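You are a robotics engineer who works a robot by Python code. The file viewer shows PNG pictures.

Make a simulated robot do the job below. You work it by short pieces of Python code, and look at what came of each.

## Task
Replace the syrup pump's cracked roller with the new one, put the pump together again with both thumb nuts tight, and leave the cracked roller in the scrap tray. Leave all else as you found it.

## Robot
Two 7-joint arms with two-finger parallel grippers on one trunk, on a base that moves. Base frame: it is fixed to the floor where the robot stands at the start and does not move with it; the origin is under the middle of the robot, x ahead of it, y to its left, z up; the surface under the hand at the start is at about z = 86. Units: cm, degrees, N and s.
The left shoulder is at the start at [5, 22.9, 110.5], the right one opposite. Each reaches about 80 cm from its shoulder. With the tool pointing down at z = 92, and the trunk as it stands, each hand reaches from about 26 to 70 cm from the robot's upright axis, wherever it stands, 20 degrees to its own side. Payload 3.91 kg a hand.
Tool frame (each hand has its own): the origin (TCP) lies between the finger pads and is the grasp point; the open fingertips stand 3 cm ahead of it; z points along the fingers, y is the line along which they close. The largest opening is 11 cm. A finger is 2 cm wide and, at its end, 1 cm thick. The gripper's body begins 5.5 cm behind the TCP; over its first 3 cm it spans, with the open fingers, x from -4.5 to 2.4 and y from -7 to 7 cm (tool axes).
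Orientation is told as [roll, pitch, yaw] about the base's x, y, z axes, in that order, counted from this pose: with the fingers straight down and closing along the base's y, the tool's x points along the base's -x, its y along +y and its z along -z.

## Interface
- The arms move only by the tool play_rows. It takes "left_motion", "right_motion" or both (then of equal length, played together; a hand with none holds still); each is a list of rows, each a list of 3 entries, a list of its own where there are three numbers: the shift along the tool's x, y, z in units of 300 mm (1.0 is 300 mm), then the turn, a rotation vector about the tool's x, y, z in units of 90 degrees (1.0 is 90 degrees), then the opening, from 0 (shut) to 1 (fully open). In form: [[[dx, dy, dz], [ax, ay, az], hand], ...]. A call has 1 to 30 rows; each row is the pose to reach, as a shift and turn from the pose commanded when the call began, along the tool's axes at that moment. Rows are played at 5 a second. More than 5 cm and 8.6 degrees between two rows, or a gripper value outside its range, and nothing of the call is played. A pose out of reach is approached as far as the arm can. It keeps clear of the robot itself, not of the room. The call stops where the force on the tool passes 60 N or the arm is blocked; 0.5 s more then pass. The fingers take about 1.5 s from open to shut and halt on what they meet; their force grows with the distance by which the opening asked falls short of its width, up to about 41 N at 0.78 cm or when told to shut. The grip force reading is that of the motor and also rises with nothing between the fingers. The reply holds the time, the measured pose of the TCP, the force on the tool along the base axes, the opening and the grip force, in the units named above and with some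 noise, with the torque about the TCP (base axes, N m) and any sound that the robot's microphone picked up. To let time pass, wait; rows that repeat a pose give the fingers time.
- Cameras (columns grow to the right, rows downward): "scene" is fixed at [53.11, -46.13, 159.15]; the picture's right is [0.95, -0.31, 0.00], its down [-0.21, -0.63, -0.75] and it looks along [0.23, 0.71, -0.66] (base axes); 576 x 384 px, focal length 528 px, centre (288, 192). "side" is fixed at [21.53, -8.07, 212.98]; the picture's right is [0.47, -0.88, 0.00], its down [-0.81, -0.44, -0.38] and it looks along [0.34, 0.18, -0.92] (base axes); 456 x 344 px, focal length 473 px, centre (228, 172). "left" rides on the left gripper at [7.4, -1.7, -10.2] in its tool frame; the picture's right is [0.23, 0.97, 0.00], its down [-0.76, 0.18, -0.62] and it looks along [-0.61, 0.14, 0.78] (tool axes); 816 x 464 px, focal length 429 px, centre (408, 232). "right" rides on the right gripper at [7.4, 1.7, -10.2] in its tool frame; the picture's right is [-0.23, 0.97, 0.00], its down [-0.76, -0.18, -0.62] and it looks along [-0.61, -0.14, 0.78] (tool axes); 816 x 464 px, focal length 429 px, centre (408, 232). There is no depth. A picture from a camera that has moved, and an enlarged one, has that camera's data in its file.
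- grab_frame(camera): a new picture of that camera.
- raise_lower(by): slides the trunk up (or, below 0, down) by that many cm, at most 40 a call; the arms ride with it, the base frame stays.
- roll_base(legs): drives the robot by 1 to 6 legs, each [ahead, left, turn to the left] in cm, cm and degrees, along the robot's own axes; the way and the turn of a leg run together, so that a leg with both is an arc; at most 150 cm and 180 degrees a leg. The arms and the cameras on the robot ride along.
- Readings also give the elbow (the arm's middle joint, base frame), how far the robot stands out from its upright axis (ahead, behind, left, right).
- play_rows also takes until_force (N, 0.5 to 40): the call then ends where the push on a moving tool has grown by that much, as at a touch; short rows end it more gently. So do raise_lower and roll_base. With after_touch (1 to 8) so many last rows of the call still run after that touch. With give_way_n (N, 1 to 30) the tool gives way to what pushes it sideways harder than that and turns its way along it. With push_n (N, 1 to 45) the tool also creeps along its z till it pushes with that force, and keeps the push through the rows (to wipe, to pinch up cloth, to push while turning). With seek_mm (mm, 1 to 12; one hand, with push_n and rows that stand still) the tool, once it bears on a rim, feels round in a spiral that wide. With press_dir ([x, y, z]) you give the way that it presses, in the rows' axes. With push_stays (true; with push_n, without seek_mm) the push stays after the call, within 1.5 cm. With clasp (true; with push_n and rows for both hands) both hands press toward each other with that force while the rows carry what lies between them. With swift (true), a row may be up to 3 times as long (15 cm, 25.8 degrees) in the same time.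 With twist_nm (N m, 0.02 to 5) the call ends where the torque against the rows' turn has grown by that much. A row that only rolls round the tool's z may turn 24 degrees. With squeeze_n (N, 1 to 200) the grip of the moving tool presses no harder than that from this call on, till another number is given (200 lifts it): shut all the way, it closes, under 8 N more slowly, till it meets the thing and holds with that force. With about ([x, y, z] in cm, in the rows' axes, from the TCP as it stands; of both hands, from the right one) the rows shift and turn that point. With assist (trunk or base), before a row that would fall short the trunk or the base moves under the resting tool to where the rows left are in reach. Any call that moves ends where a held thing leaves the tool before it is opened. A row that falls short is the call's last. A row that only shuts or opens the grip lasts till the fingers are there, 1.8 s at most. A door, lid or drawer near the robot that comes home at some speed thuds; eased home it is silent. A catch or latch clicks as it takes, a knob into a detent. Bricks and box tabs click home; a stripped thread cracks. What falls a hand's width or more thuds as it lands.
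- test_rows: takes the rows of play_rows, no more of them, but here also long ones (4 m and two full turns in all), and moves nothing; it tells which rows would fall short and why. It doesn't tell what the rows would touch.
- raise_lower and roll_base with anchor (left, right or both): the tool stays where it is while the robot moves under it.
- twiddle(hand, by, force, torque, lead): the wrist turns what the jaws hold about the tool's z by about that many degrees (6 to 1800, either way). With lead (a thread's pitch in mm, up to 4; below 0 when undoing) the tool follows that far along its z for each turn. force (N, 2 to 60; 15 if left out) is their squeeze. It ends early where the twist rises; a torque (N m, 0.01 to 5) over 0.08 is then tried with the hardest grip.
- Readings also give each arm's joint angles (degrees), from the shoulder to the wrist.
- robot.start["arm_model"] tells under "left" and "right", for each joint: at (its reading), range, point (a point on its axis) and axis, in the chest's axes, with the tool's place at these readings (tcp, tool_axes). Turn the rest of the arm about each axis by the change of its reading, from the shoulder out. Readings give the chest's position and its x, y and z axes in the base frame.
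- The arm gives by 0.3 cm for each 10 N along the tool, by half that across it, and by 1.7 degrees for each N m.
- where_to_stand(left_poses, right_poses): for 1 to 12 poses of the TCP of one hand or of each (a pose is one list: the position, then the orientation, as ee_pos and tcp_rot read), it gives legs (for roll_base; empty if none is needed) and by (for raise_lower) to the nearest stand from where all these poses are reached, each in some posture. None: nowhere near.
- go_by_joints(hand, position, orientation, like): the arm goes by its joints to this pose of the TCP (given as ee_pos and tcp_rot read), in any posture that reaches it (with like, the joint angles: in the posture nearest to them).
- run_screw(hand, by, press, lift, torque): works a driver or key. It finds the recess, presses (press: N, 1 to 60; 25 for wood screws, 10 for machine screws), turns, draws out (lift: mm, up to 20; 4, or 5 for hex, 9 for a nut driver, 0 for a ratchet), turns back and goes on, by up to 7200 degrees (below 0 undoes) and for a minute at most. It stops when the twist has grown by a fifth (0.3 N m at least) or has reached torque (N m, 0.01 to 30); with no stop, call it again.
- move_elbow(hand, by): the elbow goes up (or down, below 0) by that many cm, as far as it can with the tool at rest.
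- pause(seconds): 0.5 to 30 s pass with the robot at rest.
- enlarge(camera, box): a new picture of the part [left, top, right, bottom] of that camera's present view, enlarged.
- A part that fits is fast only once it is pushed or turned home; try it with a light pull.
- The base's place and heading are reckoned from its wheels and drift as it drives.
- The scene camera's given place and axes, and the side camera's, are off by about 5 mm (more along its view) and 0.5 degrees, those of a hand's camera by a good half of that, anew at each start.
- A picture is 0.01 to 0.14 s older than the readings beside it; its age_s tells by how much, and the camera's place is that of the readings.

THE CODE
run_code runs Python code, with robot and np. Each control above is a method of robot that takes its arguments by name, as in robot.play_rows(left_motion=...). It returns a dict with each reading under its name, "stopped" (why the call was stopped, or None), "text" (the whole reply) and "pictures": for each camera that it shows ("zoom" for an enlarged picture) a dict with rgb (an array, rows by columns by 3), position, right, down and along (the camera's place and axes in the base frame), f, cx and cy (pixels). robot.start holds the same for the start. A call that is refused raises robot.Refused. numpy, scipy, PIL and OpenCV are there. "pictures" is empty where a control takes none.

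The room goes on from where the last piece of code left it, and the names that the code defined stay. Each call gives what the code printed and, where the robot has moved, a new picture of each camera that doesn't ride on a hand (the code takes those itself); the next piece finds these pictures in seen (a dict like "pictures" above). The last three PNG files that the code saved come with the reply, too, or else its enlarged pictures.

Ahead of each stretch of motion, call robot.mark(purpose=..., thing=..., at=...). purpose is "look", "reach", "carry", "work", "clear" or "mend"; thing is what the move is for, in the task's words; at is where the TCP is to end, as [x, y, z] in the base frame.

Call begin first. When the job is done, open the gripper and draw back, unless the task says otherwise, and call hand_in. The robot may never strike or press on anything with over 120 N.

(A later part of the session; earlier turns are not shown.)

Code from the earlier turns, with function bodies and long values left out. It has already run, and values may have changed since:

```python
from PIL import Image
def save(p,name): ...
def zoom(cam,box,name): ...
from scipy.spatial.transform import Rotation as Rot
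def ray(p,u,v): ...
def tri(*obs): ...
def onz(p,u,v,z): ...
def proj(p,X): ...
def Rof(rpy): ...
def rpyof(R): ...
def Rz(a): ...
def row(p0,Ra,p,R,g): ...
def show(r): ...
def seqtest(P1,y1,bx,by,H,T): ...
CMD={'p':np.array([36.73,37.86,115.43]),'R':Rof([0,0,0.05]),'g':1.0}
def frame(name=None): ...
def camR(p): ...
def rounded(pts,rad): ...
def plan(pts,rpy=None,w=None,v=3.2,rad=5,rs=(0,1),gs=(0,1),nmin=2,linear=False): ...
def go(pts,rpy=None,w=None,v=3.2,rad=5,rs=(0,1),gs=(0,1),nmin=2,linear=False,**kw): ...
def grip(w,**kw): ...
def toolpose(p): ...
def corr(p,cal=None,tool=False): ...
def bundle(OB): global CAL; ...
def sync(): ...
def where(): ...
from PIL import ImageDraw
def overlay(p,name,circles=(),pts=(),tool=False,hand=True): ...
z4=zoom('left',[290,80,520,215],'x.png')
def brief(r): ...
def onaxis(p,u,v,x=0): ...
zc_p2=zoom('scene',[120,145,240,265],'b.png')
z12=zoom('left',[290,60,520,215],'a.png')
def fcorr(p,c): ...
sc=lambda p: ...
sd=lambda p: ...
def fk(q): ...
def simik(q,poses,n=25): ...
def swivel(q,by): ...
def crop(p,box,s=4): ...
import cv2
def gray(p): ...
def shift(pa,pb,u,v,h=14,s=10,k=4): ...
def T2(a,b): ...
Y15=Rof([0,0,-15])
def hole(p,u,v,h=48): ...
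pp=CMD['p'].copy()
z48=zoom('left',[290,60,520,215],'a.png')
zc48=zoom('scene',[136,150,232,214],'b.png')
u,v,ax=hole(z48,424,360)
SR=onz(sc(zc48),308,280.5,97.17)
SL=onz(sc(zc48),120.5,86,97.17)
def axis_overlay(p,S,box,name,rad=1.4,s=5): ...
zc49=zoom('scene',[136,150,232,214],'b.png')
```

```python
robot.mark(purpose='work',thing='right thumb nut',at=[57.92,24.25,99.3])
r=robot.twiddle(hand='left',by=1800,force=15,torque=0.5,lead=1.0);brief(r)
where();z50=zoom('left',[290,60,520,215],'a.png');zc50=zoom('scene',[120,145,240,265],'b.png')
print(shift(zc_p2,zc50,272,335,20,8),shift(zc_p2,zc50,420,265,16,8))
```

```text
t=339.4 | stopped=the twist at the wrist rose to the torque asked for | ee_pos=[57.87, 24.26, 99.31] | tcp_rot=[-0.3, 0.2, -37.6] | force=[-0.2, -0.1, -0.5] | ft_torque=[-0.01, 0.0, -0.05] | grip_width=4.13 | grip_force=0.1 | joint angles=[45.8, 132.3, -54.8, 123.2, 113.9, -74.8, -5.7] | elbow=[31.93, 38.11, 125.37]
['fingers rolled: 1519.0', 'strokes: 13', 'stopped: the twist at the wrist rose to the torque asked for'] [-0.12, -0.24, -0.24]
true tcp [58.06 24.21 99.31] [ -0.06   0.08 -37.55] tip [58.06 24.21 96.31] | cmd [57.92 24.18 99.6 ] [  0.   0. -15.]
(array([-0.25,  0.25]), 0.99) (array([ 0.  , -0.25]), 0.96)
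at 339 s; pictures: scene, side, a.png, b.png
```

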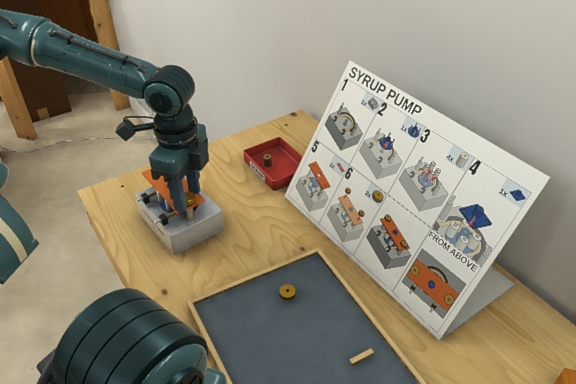

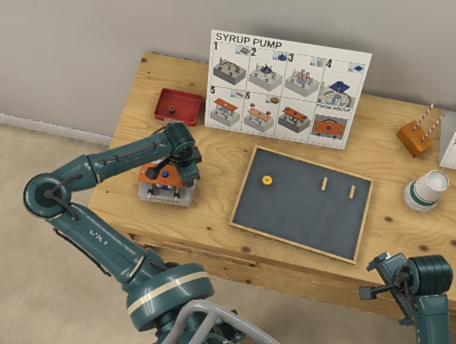

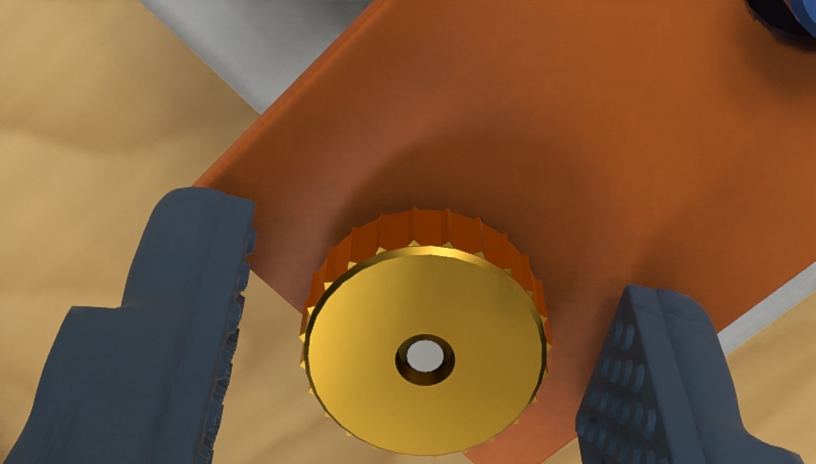

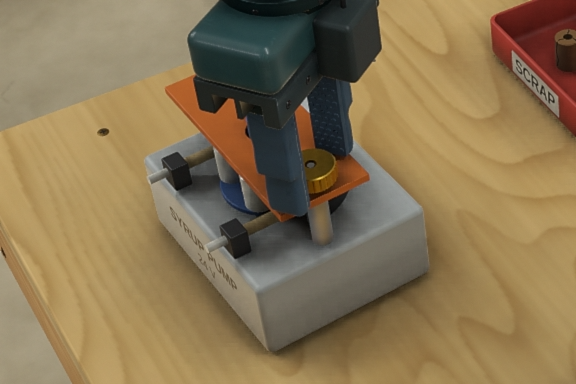

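```python
CMD['p']=np.array([57.95,24.24,99.33]);CMD['R']=Rof([-.1,.1,-37.55]);CMD['g']=4.13/11
rows,new=plan([[57.95,24.24,104],[70.5,5.95,101.5],[70.5,5.95,90.2]],[0,0,-15],v=3.6,rad=5,rs=(.15,.9))
poses=[(CMD['p']+CMD['R']@np.array(a)*30,CMD['R']@Rot.from_rotvec(np.array(b)*90,degrees=True).as_matrix()) for a,b,g in rows]
sim=simik(r['left_joint angles'],poses,n=6)
for (p,_),(q,e) in list(zip(poses,sim))[::2]:print(p,q,e)
hz=93.5 if min(e[2] for q,e in sim)>110 else 99
robot.mark(purpose='reach',thing='left thumb nut',at=[70.5,5.95,90.3])
r=go([[57.95,24.24,104],[70.5,5.95,101.5],[70.5,5.95,hz]],[0,0,-15],v=3.6,rad=5,rs=(.15,.9))
where();z51=zoom('left',[290,40,520,195],'a.png');zc51=zoom('scene',[120,145,240,265],'b.png')
print(simik(r['left_joint angles'],[([70.5,5.95,90.2],Y15)]))
```

```text
[57.95 24.24 99.67] [ 45.82 132.61 -53.39 122.96 114.74 -76.02  -5.74] [ 32.15  38.16 125.16]
[ 58.01  24.15 102.29] [ 45.85 133.57 -49.06 121.24 117.7  -80.16  -6.48] [ 31.7   37.98 125.56]
[ 60.51  20.51 103.48] [ 38.24 127.68 -38.1  118.15 118.55 -82.32   2.09] [ 35.79  37.29 125.59]
[ 64.08  15.3  102.78] [ 22.37 119.09 -21.24 113.43 116.21 -83.05  15.95] [ 42.04  35.53 124.56]
[ 67.95   9.67 101.99] [ -4.43 118.85   2.02 105.65 117.3  -79.98  25.89] [ 47.51  31.28 125.32]
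[70.42  6.07 98.02] [-21.86 123.53   9.9  101.   119.06 -70.91  31.92] [ 50.88  27.11 125.92]
[70.5   5.95 93.17] [-28.33 123.17   9.06 102.   116.37 -63.58  36.89] [ 52.27  26.3  124.72]
[70.5   5.95 90.54] [-32.43 122.98   9.18 102.06 114.79 -59.79  37.65] [ 53.07  25.79 123.91]
t=342.6 | stopped=None | ee_pos=[70.49, 6.1, 93.29] | tcp_rot=[0.1, 0.0, -15.1] | force=[-0.3, -1.1, 0.1] | ft_torque=[-0.04, 0.03, 0.0] | grip_width=4.13 | grip_force=0.0 | joint angles=[-29.3, 121.3, 11.0, 101.9, 114.4, -65.0, 37.5] | elbow=[52.25, 26.52, 124.2]
true tcp [70.55  5.87 93.41] [  0.08  -0.03 -15.17] tip [70.55  5.88 90.41] | cmd [70.5   5.95 93.5 ] [  0.   0. -15.]
[(array([-33.56, 121.29,  11.15, 102.04, 112.81, -60.92,  38.56]), array([ 53.22,  26.25, 123.1 ]))]
at 343 s; pictures: scene, side, a.png, b.png
```

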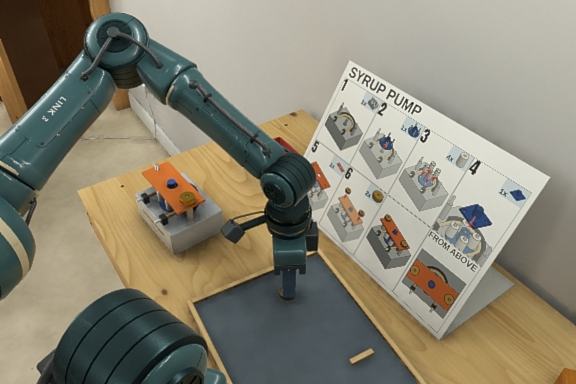

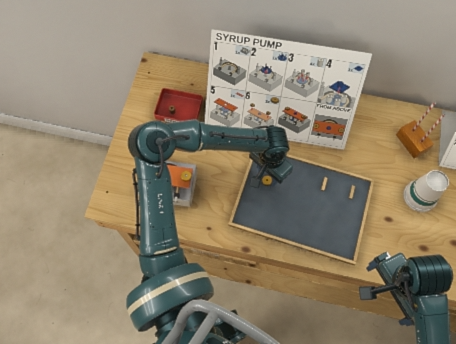

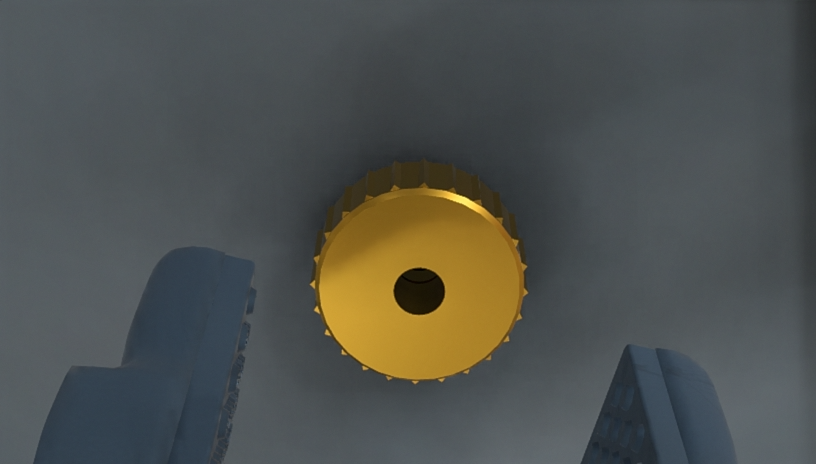

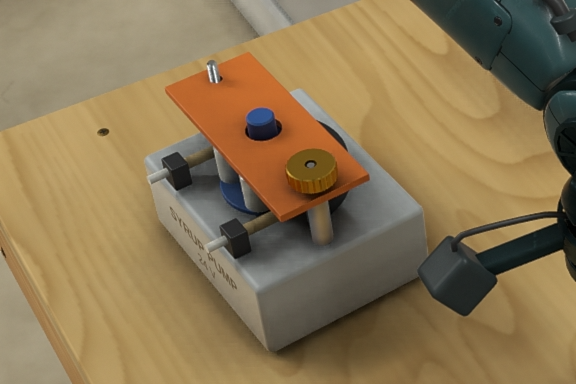

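```python
e=onz(corr(z51,tool=True),419,291,93.35-88.14);print(e)
d=CMD['R']@np.array([e[0],e[1],0]);tgt=CMD['p']+d*.5;tgt[2]=90.42
r=go([tgt],w=3.8,v=1.4)
z52=zoom('left',[290,60,520,215],'x.png');u,v,ax=hole(z52,422,357);e=onz(corr(z52,tool=True),u,v,2.12);print(u,v,e)
assert np.abs(e[:2]).max()<.25
robot.mark(purpose='carry',thing='left thumb nut',at=[54.04,35.12,99.8])
r=grip(0,squeeze_n=15)
r=go([[tgt[0],tgt[1],103],[54.04,35.12,105],[54.04,35.12,102.7]],[0,0,-15],v=3.8,rad=6)
where();z53=zoom('left',[290,60,520,215],'a.png');zc53=zoom('scene',[110,125,206,189],'x.png')
u,v,ax=hole(z53,424,360);print(u,v,ax,onz(corr(z53,tool=True),u,v,2.12))
axis_overlay(zc53,SL,(190,120,340,300),'b.png')
```

```text
[-0.01 -0.09  5.21]
t=343.8 | stopped=None | ee_pos=[70.36, 5.95, 90.25] | tcp_rot=[0.0, -0.1, -15.1] | force=[-0.1, 0.2, 0.3] | ft_torque=[-0.02, -0.02, 0.01] | grip_width=3.82 | grip_force=0.0 | joint angles=[-33.9, 121.0, 11.1, 102.2, 112.3, -60.5, 38.6] | elbow=[53.04, 26.22, 123.58]
420.0907287597656 362.45764923095703 [-0.08 -0.05  2.12]
t=345.5 | stopped=None | ee_pos=[70.41, 5.97, 90.28] | tcp_rot=[0.0, -0.1, -15.1] | force=[0.5, -0.1, 0.1] | ft_torque=[-0.02, 0.03, 0.01] | grip_width=2.58 | grip_force=11.6 | joint angles=[-33.8, 121.0, 11.1, 102.3, 112.3, -60.7, 38.6] | elbow=[53.41, 26.18, 123.52]
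t=349.8 | stopped=None | ee_pos=[53.9, 35.25, 102.46] | tcp_rot=[0.0, -0.1, -15.1] | force=[0.6, 0.1, 0.5] | ft_torque=[0.01, -0.01, 0.01] | grip_width=2.58 | grip_force=12.5 | joint angles=[68.8, 140.5, -66.2, 114.7, 108.8, -91.8, -2.1] | elbow=[24.26, 40.16, 119.84]
true tcp [ 54.08  35.12 102.57] [ -0.02  -0.14 -15.26] tip [54.08 35.11 99.57] | cmd [ 54.04  35.12 102.7 ] [  0.   0. -15.]
423.5629997253418 361.373836517334 (50.3704833984375, 59.733924865722656) [-0.06 -0.01  2.12]
at 350 s; pictures: scene, side, a.png, x.png, b.png
```

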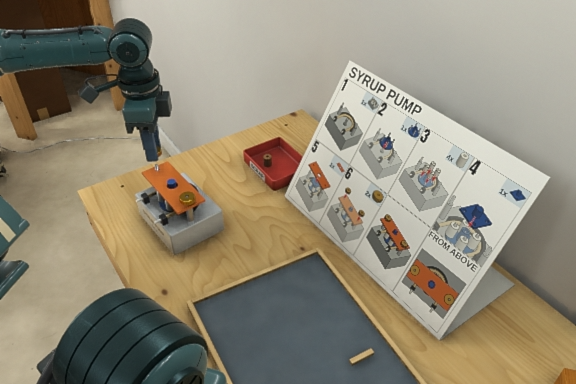

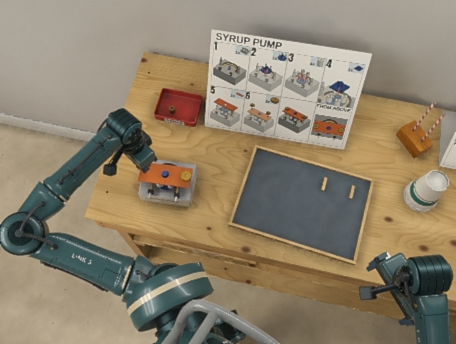

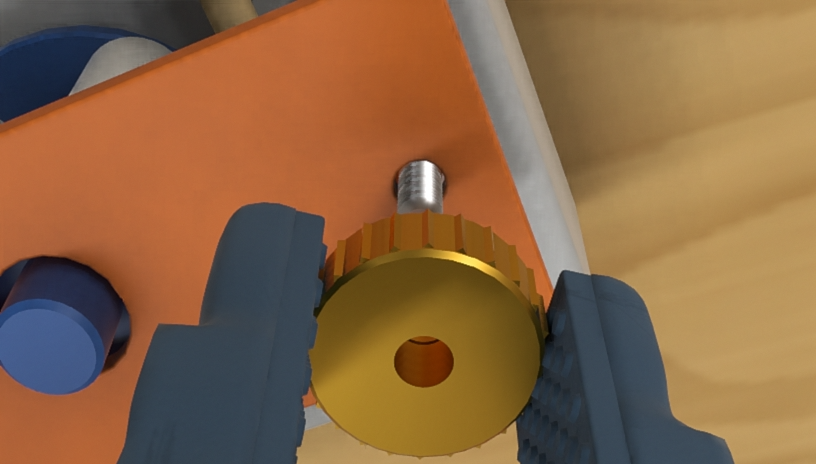

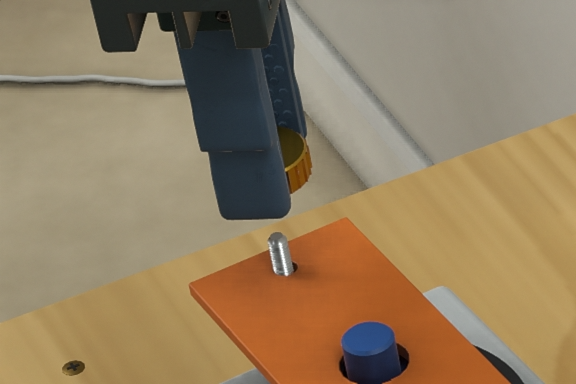

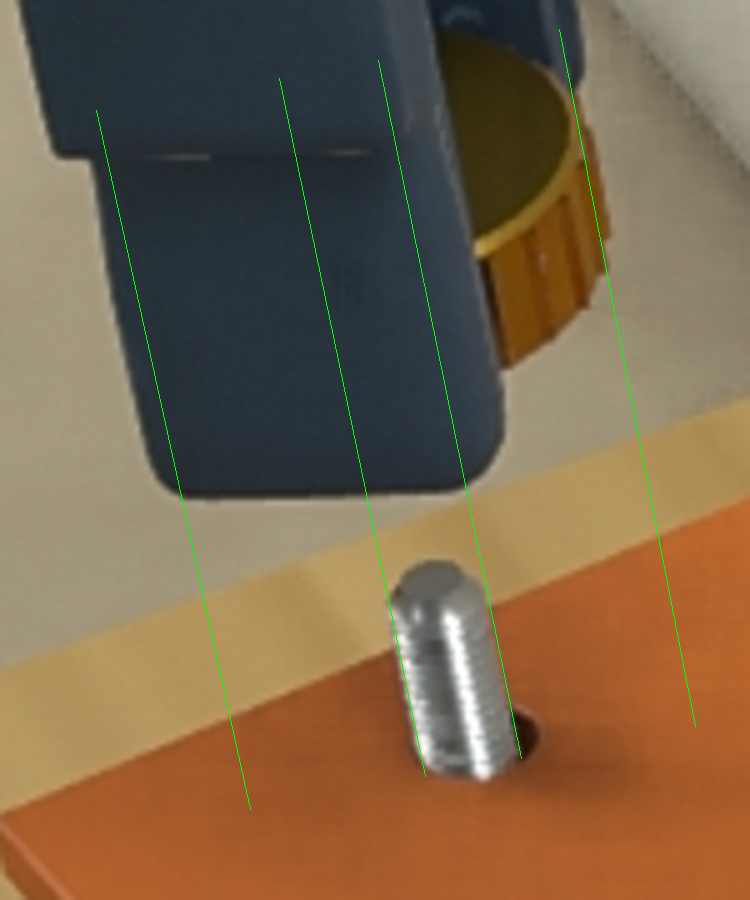

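```python
print('stud in tool',onz(corr(z53,tool=True),421,181,6.65))
r=go([[53.96,35.08,102.1],[53.96,35.08,99.55]],v=.35,rad=.2,linear=True,until_force=3.5)
where();z54=zoom('left',[290,60,520,215],'a.png');zc54=zoom('scene',[110,125,206,189],'b.png')
```

```text
stud in tool [ 0.05 -0.08  6.65]
t=352.4 | stopped=stopped in row 10 (left hand): the force on the tool changed by as much as was asked; the commanded pose now lies on the row's line, as far along as the tool got | ee_pos=[53.85, 35.16, 99.78] | tcp_rot=[0.2, -0.1, -15.1] | force=[0.9, 2.4, 1.3] | ft_torque=[0.08, -0.03, 0.0] | grip_width=2.56 | grip_force=12.8 | joint angles=[69.7, 140.5, -71.4, 116.8, 106.1, -87.6, -1.5] | elbow=[24.03, 40.37, 118.99]
true tcp [54.01 35.19 99.73] [  0.25  -0.13 -15.14] tip [54.02 35.2  96.73] | cmd [53.96 35.08 99.55] [  0.   0. -15.]
at 352 s; pictures: scene, side, a.png, b.png
```

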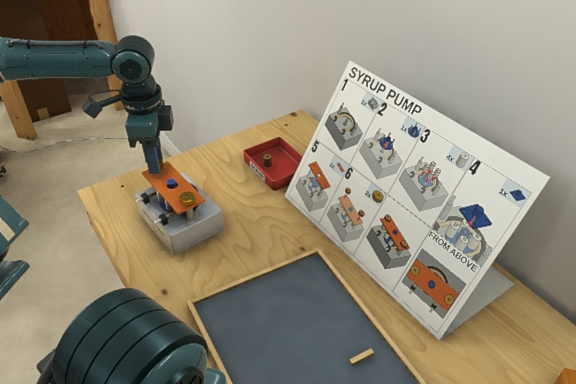

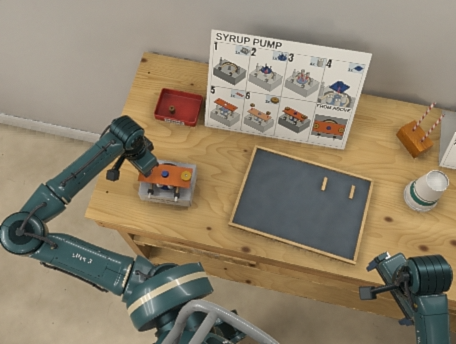

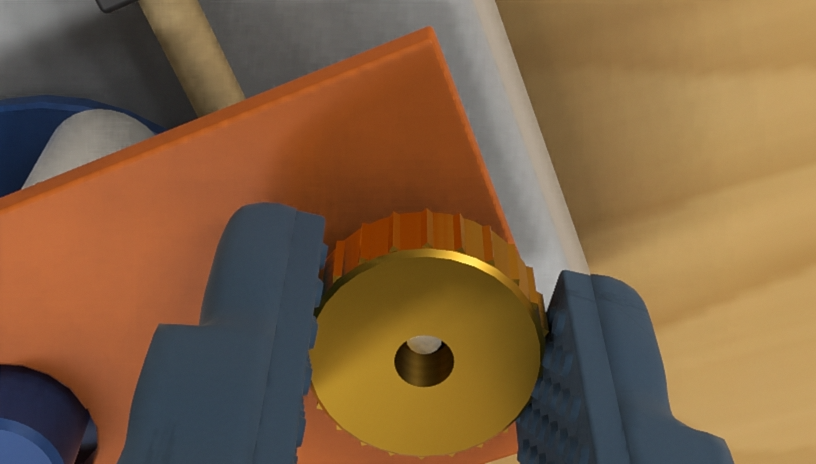

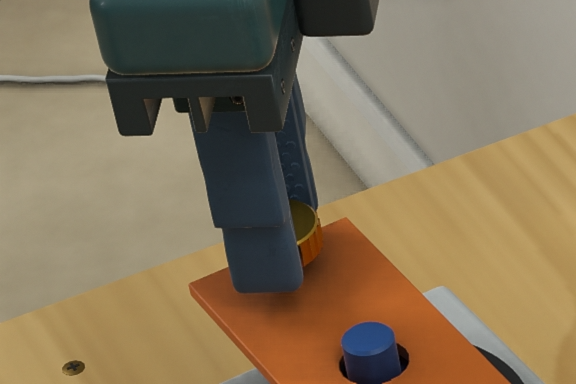

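```python
robot.mark(purpose='work',thing='left thumb nut',at=[54.0,35.12,99.3])
r=robot.twiddle(hand='left',by=1800,force=15,torque=0.5,lead=1.0);brief(r)
where();z55=zoom('left',[290,60,520,215],'a.png');zc55=zoom('scene',[120,145,240,265],'b.png')
print(shift(zc_p2,zc55,272,335,20,8),shift(zc_p2,zc55,420,265,16,8))
```

```text
t=424.8 | stopped=None | ee_pos=[53.99, 35.01, 99.35] | tcp_rot=[-0.1, 0.7, -4.6] | force=[-1.0, -0.9, 0.1] | ft_torque=[0.01, -0.01, 0.02] | grip_width=4.07 | grip_force=0.0 | joint angles=[56.0, 143.4, -71.0, 116.3, 113.4, -76.9, 5.1] | elbow=[24.75, 38.44, 124.66]
['fingers rolled: 1548.0', 'strokes: 12'] [-0.15, 0.18, -0.21]
true tcp [54.08 35.02 99.42] [-0.05  0.75 -4.67] tip [54.04 35.02 96.42] | cmd [53.96 35.08 99.55] [  0.   0. -15.]
(array([-0.25,  0.25]), 0.95) (array([-0.25,  0.  ]), 0.96)
at 425 s; pictures: scene, side, a.png, b.png
```

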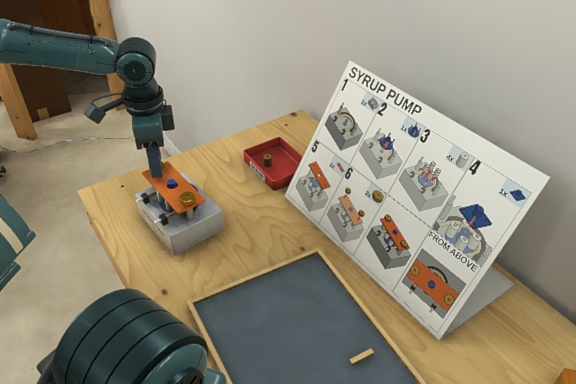

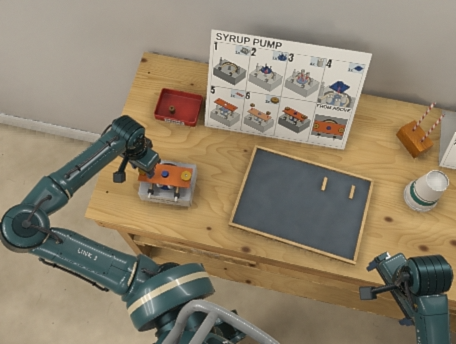

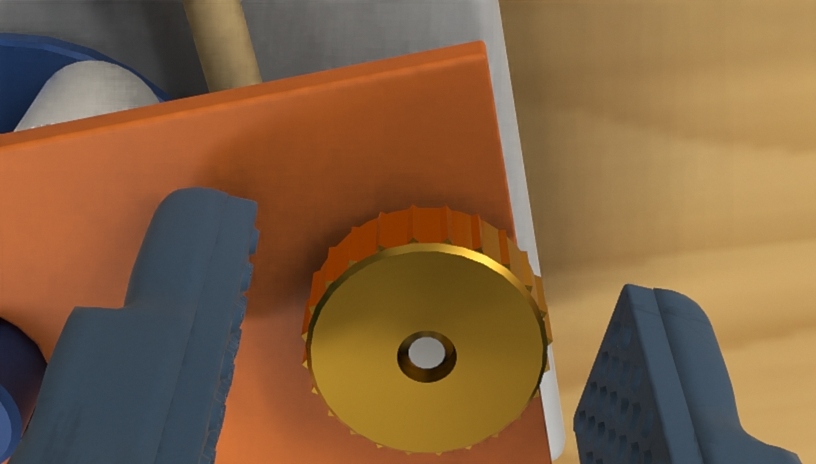

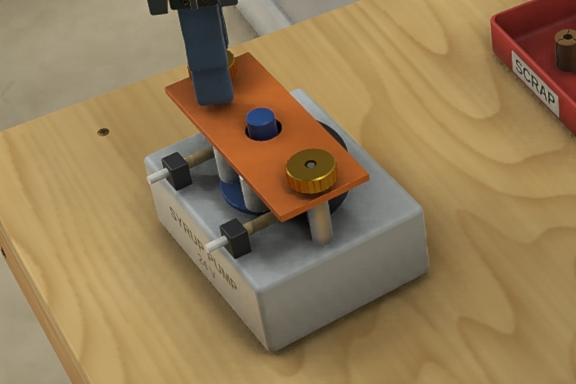

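```python
r=robot.twiddle(hand='left',by=180,force=30,torque=0.5,lead=1.0);brief(r)
where();z56=zoom('left',[290,60,520,215],'a.png');zc56=zoom('scene',[120,145,240,265],'b.png')
print(shift(zc_p2,zc56,272,335,20,8),shift(zc_p2,zc56,420,265,16,8))
```

```text
t=436.0 | stopped=None | ee_pos=[53.98, 35.05, 99.37] | tcp_rot=[-0.3, 0.6, -4.5] | force=[-0.7, -0.2, -0.2] | ft_torque=[-0.02, -0.01, 0.01] | grip_width=4.12 | grip_force=0.0 | joint angles=[53.3, 144.3, -71.0, 116.2, 115.3, -74.6, 3.9] | elbow=[25.27, 37.86, 125.93]
['fingers rolled: 180.0', 'strokes: 3'] [-0.6, -0.31, 0.07]
true tcp [54.03 35.13 99.43] [-0.34  0.56 -4.52] tip [54.   35.11 96.43] | cmd [53.96 35.08 99.55] [  0.   0. -15.]
(array([-0.25,  0.25]), 0.97) (array([-0.25,  0.  ]), 0.96)
at 436 s; pictures: scene, side, a.png, b.png
```

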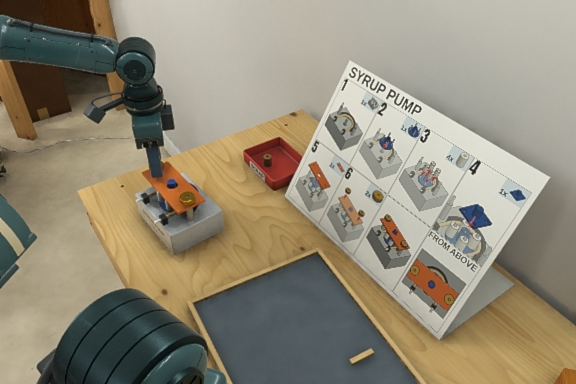

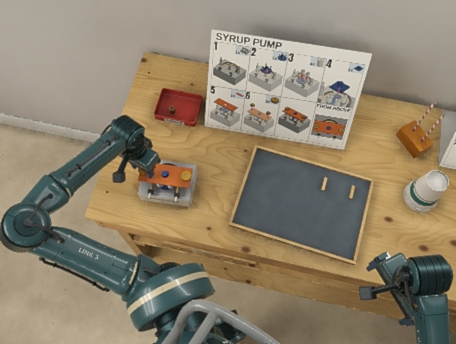

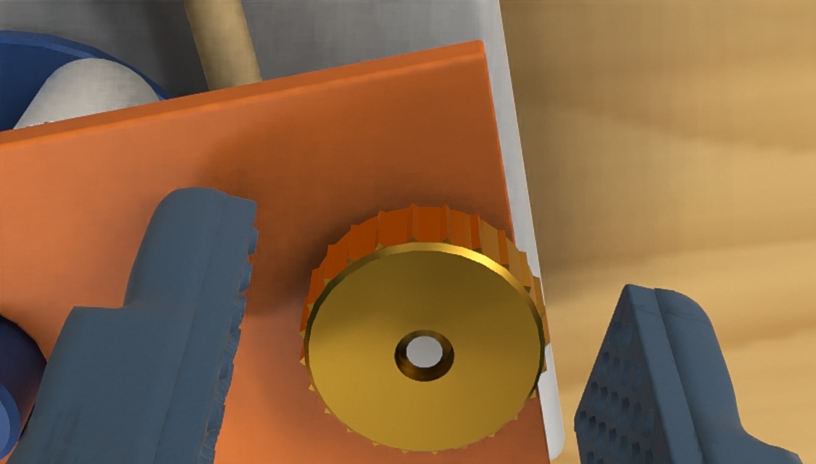

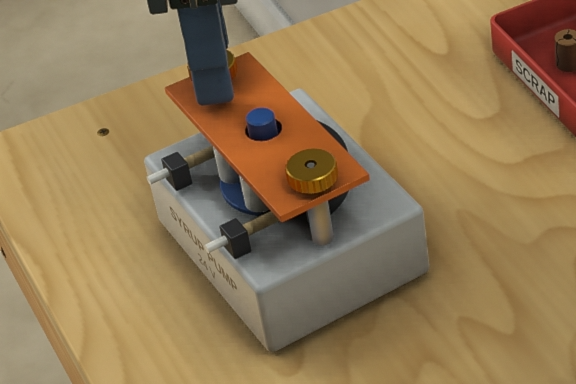

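```python
print([k for k in r if 'sound' in k or 'heard' in k])
W=Image.new('RGB',(5*320,320))
for i,(n,p,u,v) in enumerate([('L first',z4,432,339),('L a',z55,427,356),('L b',z56,424,355),('R first',z12,422,364),('R now',z50,425,360)]):
    W.paste(crop(p,(u-40,v-40,u+40,v+40),4),(320*i,0))
    I=np.asarray(p['rgb']).astype(float)[v-40:v+40,u-40:u+40];b=cv2.resize(I[...,2],None,fx=4,fy=4,interpolation=cv2.INTER_CUBIC)
    m=b>(np.median(b[140:160,150:170])+20)/2;yy,xx=np.nonzero(m)
    g=cv2.resize(I[...,0],None,fx=4,fy=4,interpolation=cv2.INTER_CUBIC)[:,145:175].mean(1);dg=np.gradient(cv2.GaussianBlur(g[:,None],(1,5),0)[:,0])
    top=np.argmin(dg[20:70])+20;bot=np.argmax(dg[250:300])+250
    print(n,'stud',xx.mean()/4,yy.mean()/4,'hole',(top+bot)/8,'depth cm',((top+bot)/2-yy.mean())/4/p['f']*14.1/0.51)
W.save('a.png')
W=Image.new('RGB',(1120,600))
for i,p in enumerate((z55,z56)): W.paste(crop(p,(285,180,565,464),2),(560*i,0))
W.save('b.png')
```

```text
[]
L first stud 40.6290414507772 36.01211139896373 hole 40.75 depth cm 0.08885408007880828
L a stud 39.62618540406817 36.76977391423859 hole 40.75 depth cm 0.08570213763550769
L b stud 40.30600677403746 36.78701527614571 hole 40.75 depth cm 0.08533089702270097
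R first stud 40.146569822565354 36.23113910334553 hole 40.5 depth cm 0.0919170158249772
R now stud 40.08086929800601 35.86859806063917 hole 39.875 depth cm 0.08626575552041364
at 436 s; pictures: a.png, b.png
```

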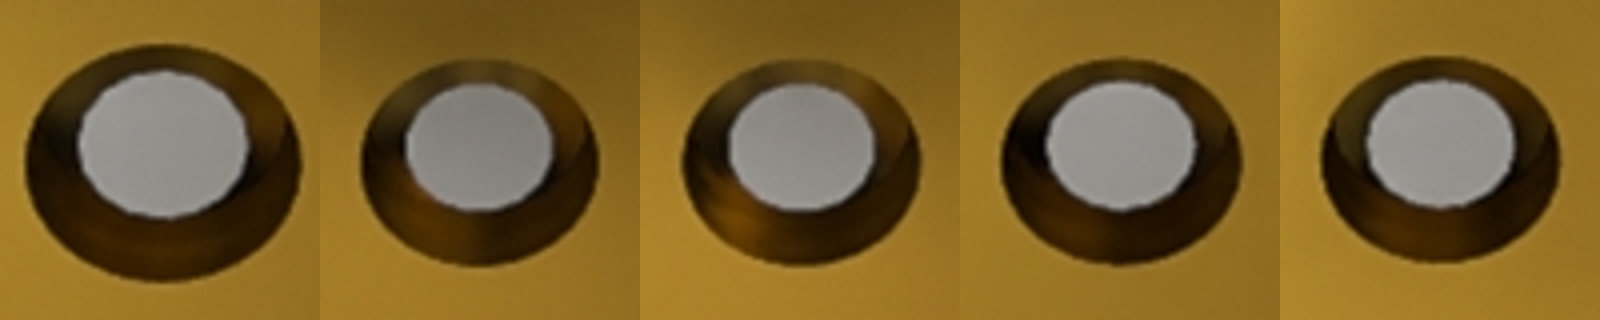

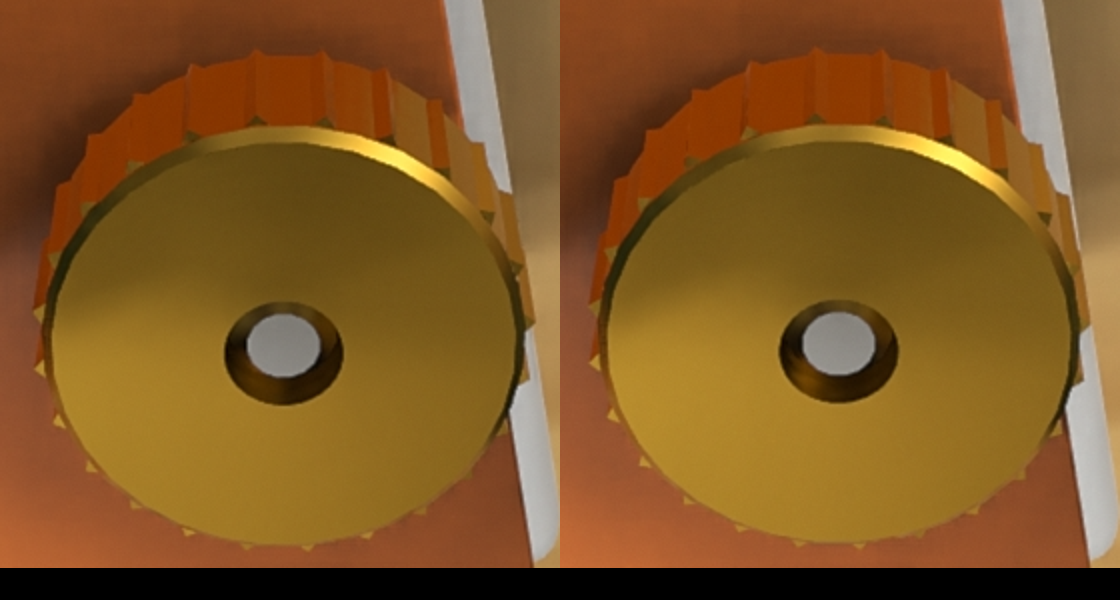

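```python
r=robot.twiddle(hand='left',by=40,force=45,torque=0.35,lead=1.0);brief(r)
where();z57=zoom('left',[290,60,520,215],'a.png')
```

```text
t=442.3 | stopped=the twist at the wrist rose to the torque asked for | ee_pos=[53.98, 35.03, 99.37] | tcp_rot=[-0.2, 0.6, -17.3] | force=[0.1, -0.5, -0.7] | ft_torque=[0.0, -0.01, 0.0] | grip_width=4.02 | grip_force=0.0 | joint angles=[55.3, 143.7, -70.9, 116.4, 113.7, -76.3, -7.7] | elbow=[24.96, 38.5, 125.24]
['fingers rolled: 12.0', 'strokes: 2', 'stopped: the twist at the wrist rose to the torque asked for'] [-0.31, 0.22, -0.22]
true tcp [54.   35.07 99.45] [ -0.05   0.55 -17.36] tip [53.97 35.08 96.45] | cmd [53.96 35.08 99.55] [  0.   0. -15.]
at 442 s; pictures: scene, side, a.png
```

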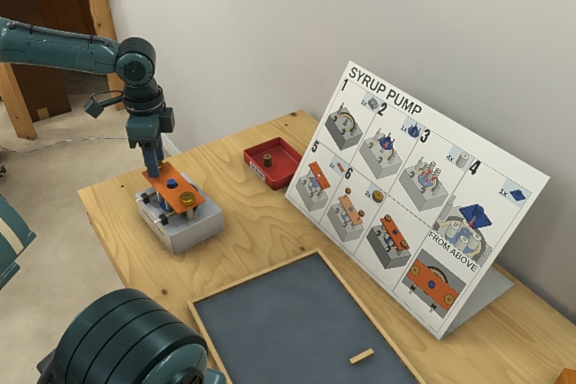

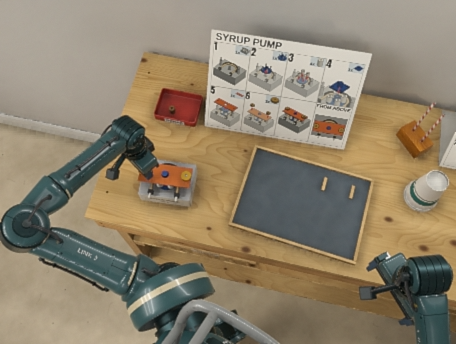

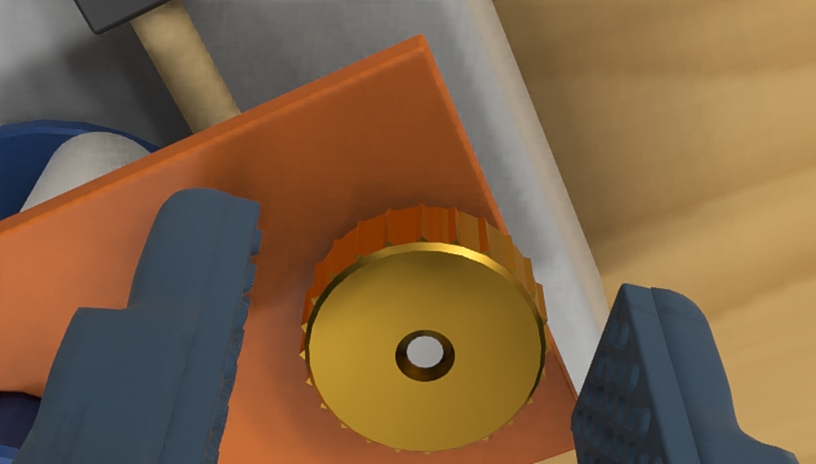

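```python
sync();CMD['g']=4.05/11;pp=CMD['p'].copy()
robot.mark(purpose='clear',thing='syrup pump',at=[52.5,37,112])
r=go([[pp[0],pp[1],105],[52.5,37,112]],[0,0,-17],w=11,v=3,rad=4,gs=(.2,1))
zf1=zoom('scene',[120,120,320,265],'a.png');zf2=zoom('side',[115,80,235,215],'b.png');f=frame('c.png')
```

```text
t=444.1 | stopped=None | ee_pos=[52.35, 37.03, 112.05] | tcp_rot=[-0.1, 0.1, -16.6] | force=[0.0, -0.6, -0.1] | ft_torque=[-0.01, -0.01, 0.01] | grip_width=10.99 | grip_force=0.2 | joint angles=[61.8, 144.4, -51.7, 104.9, 117.9, -103.0, -10.0] | elbow=[23.28, 38.68, 123.35]
at 444 s; pictures: scene, side, a.png, b.png, c.png
```

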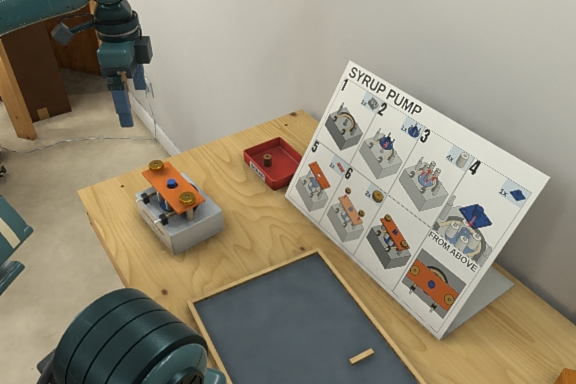

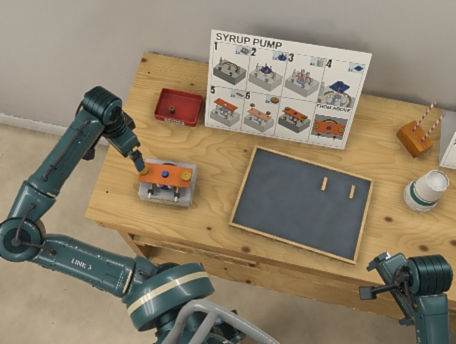

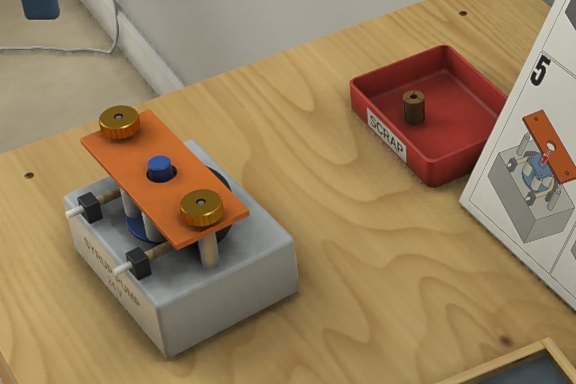

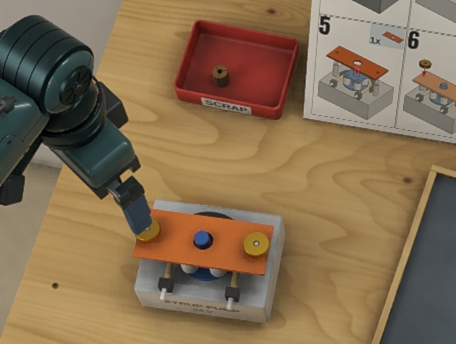

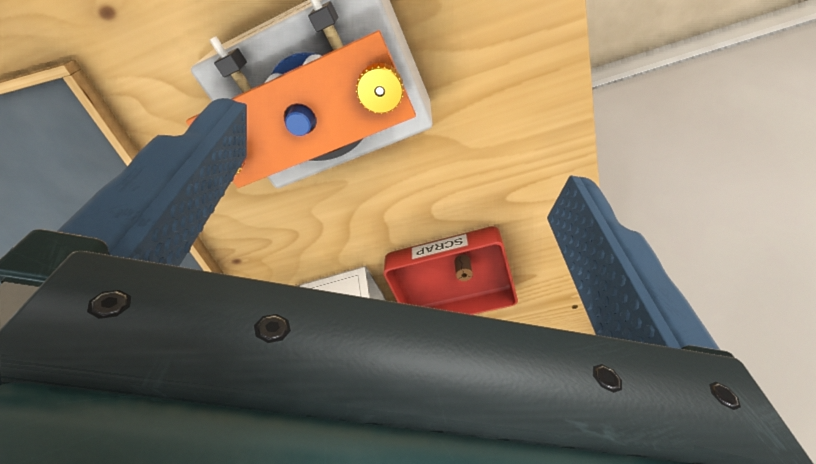

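Request:
hand_in()

```text
Handed in.
```

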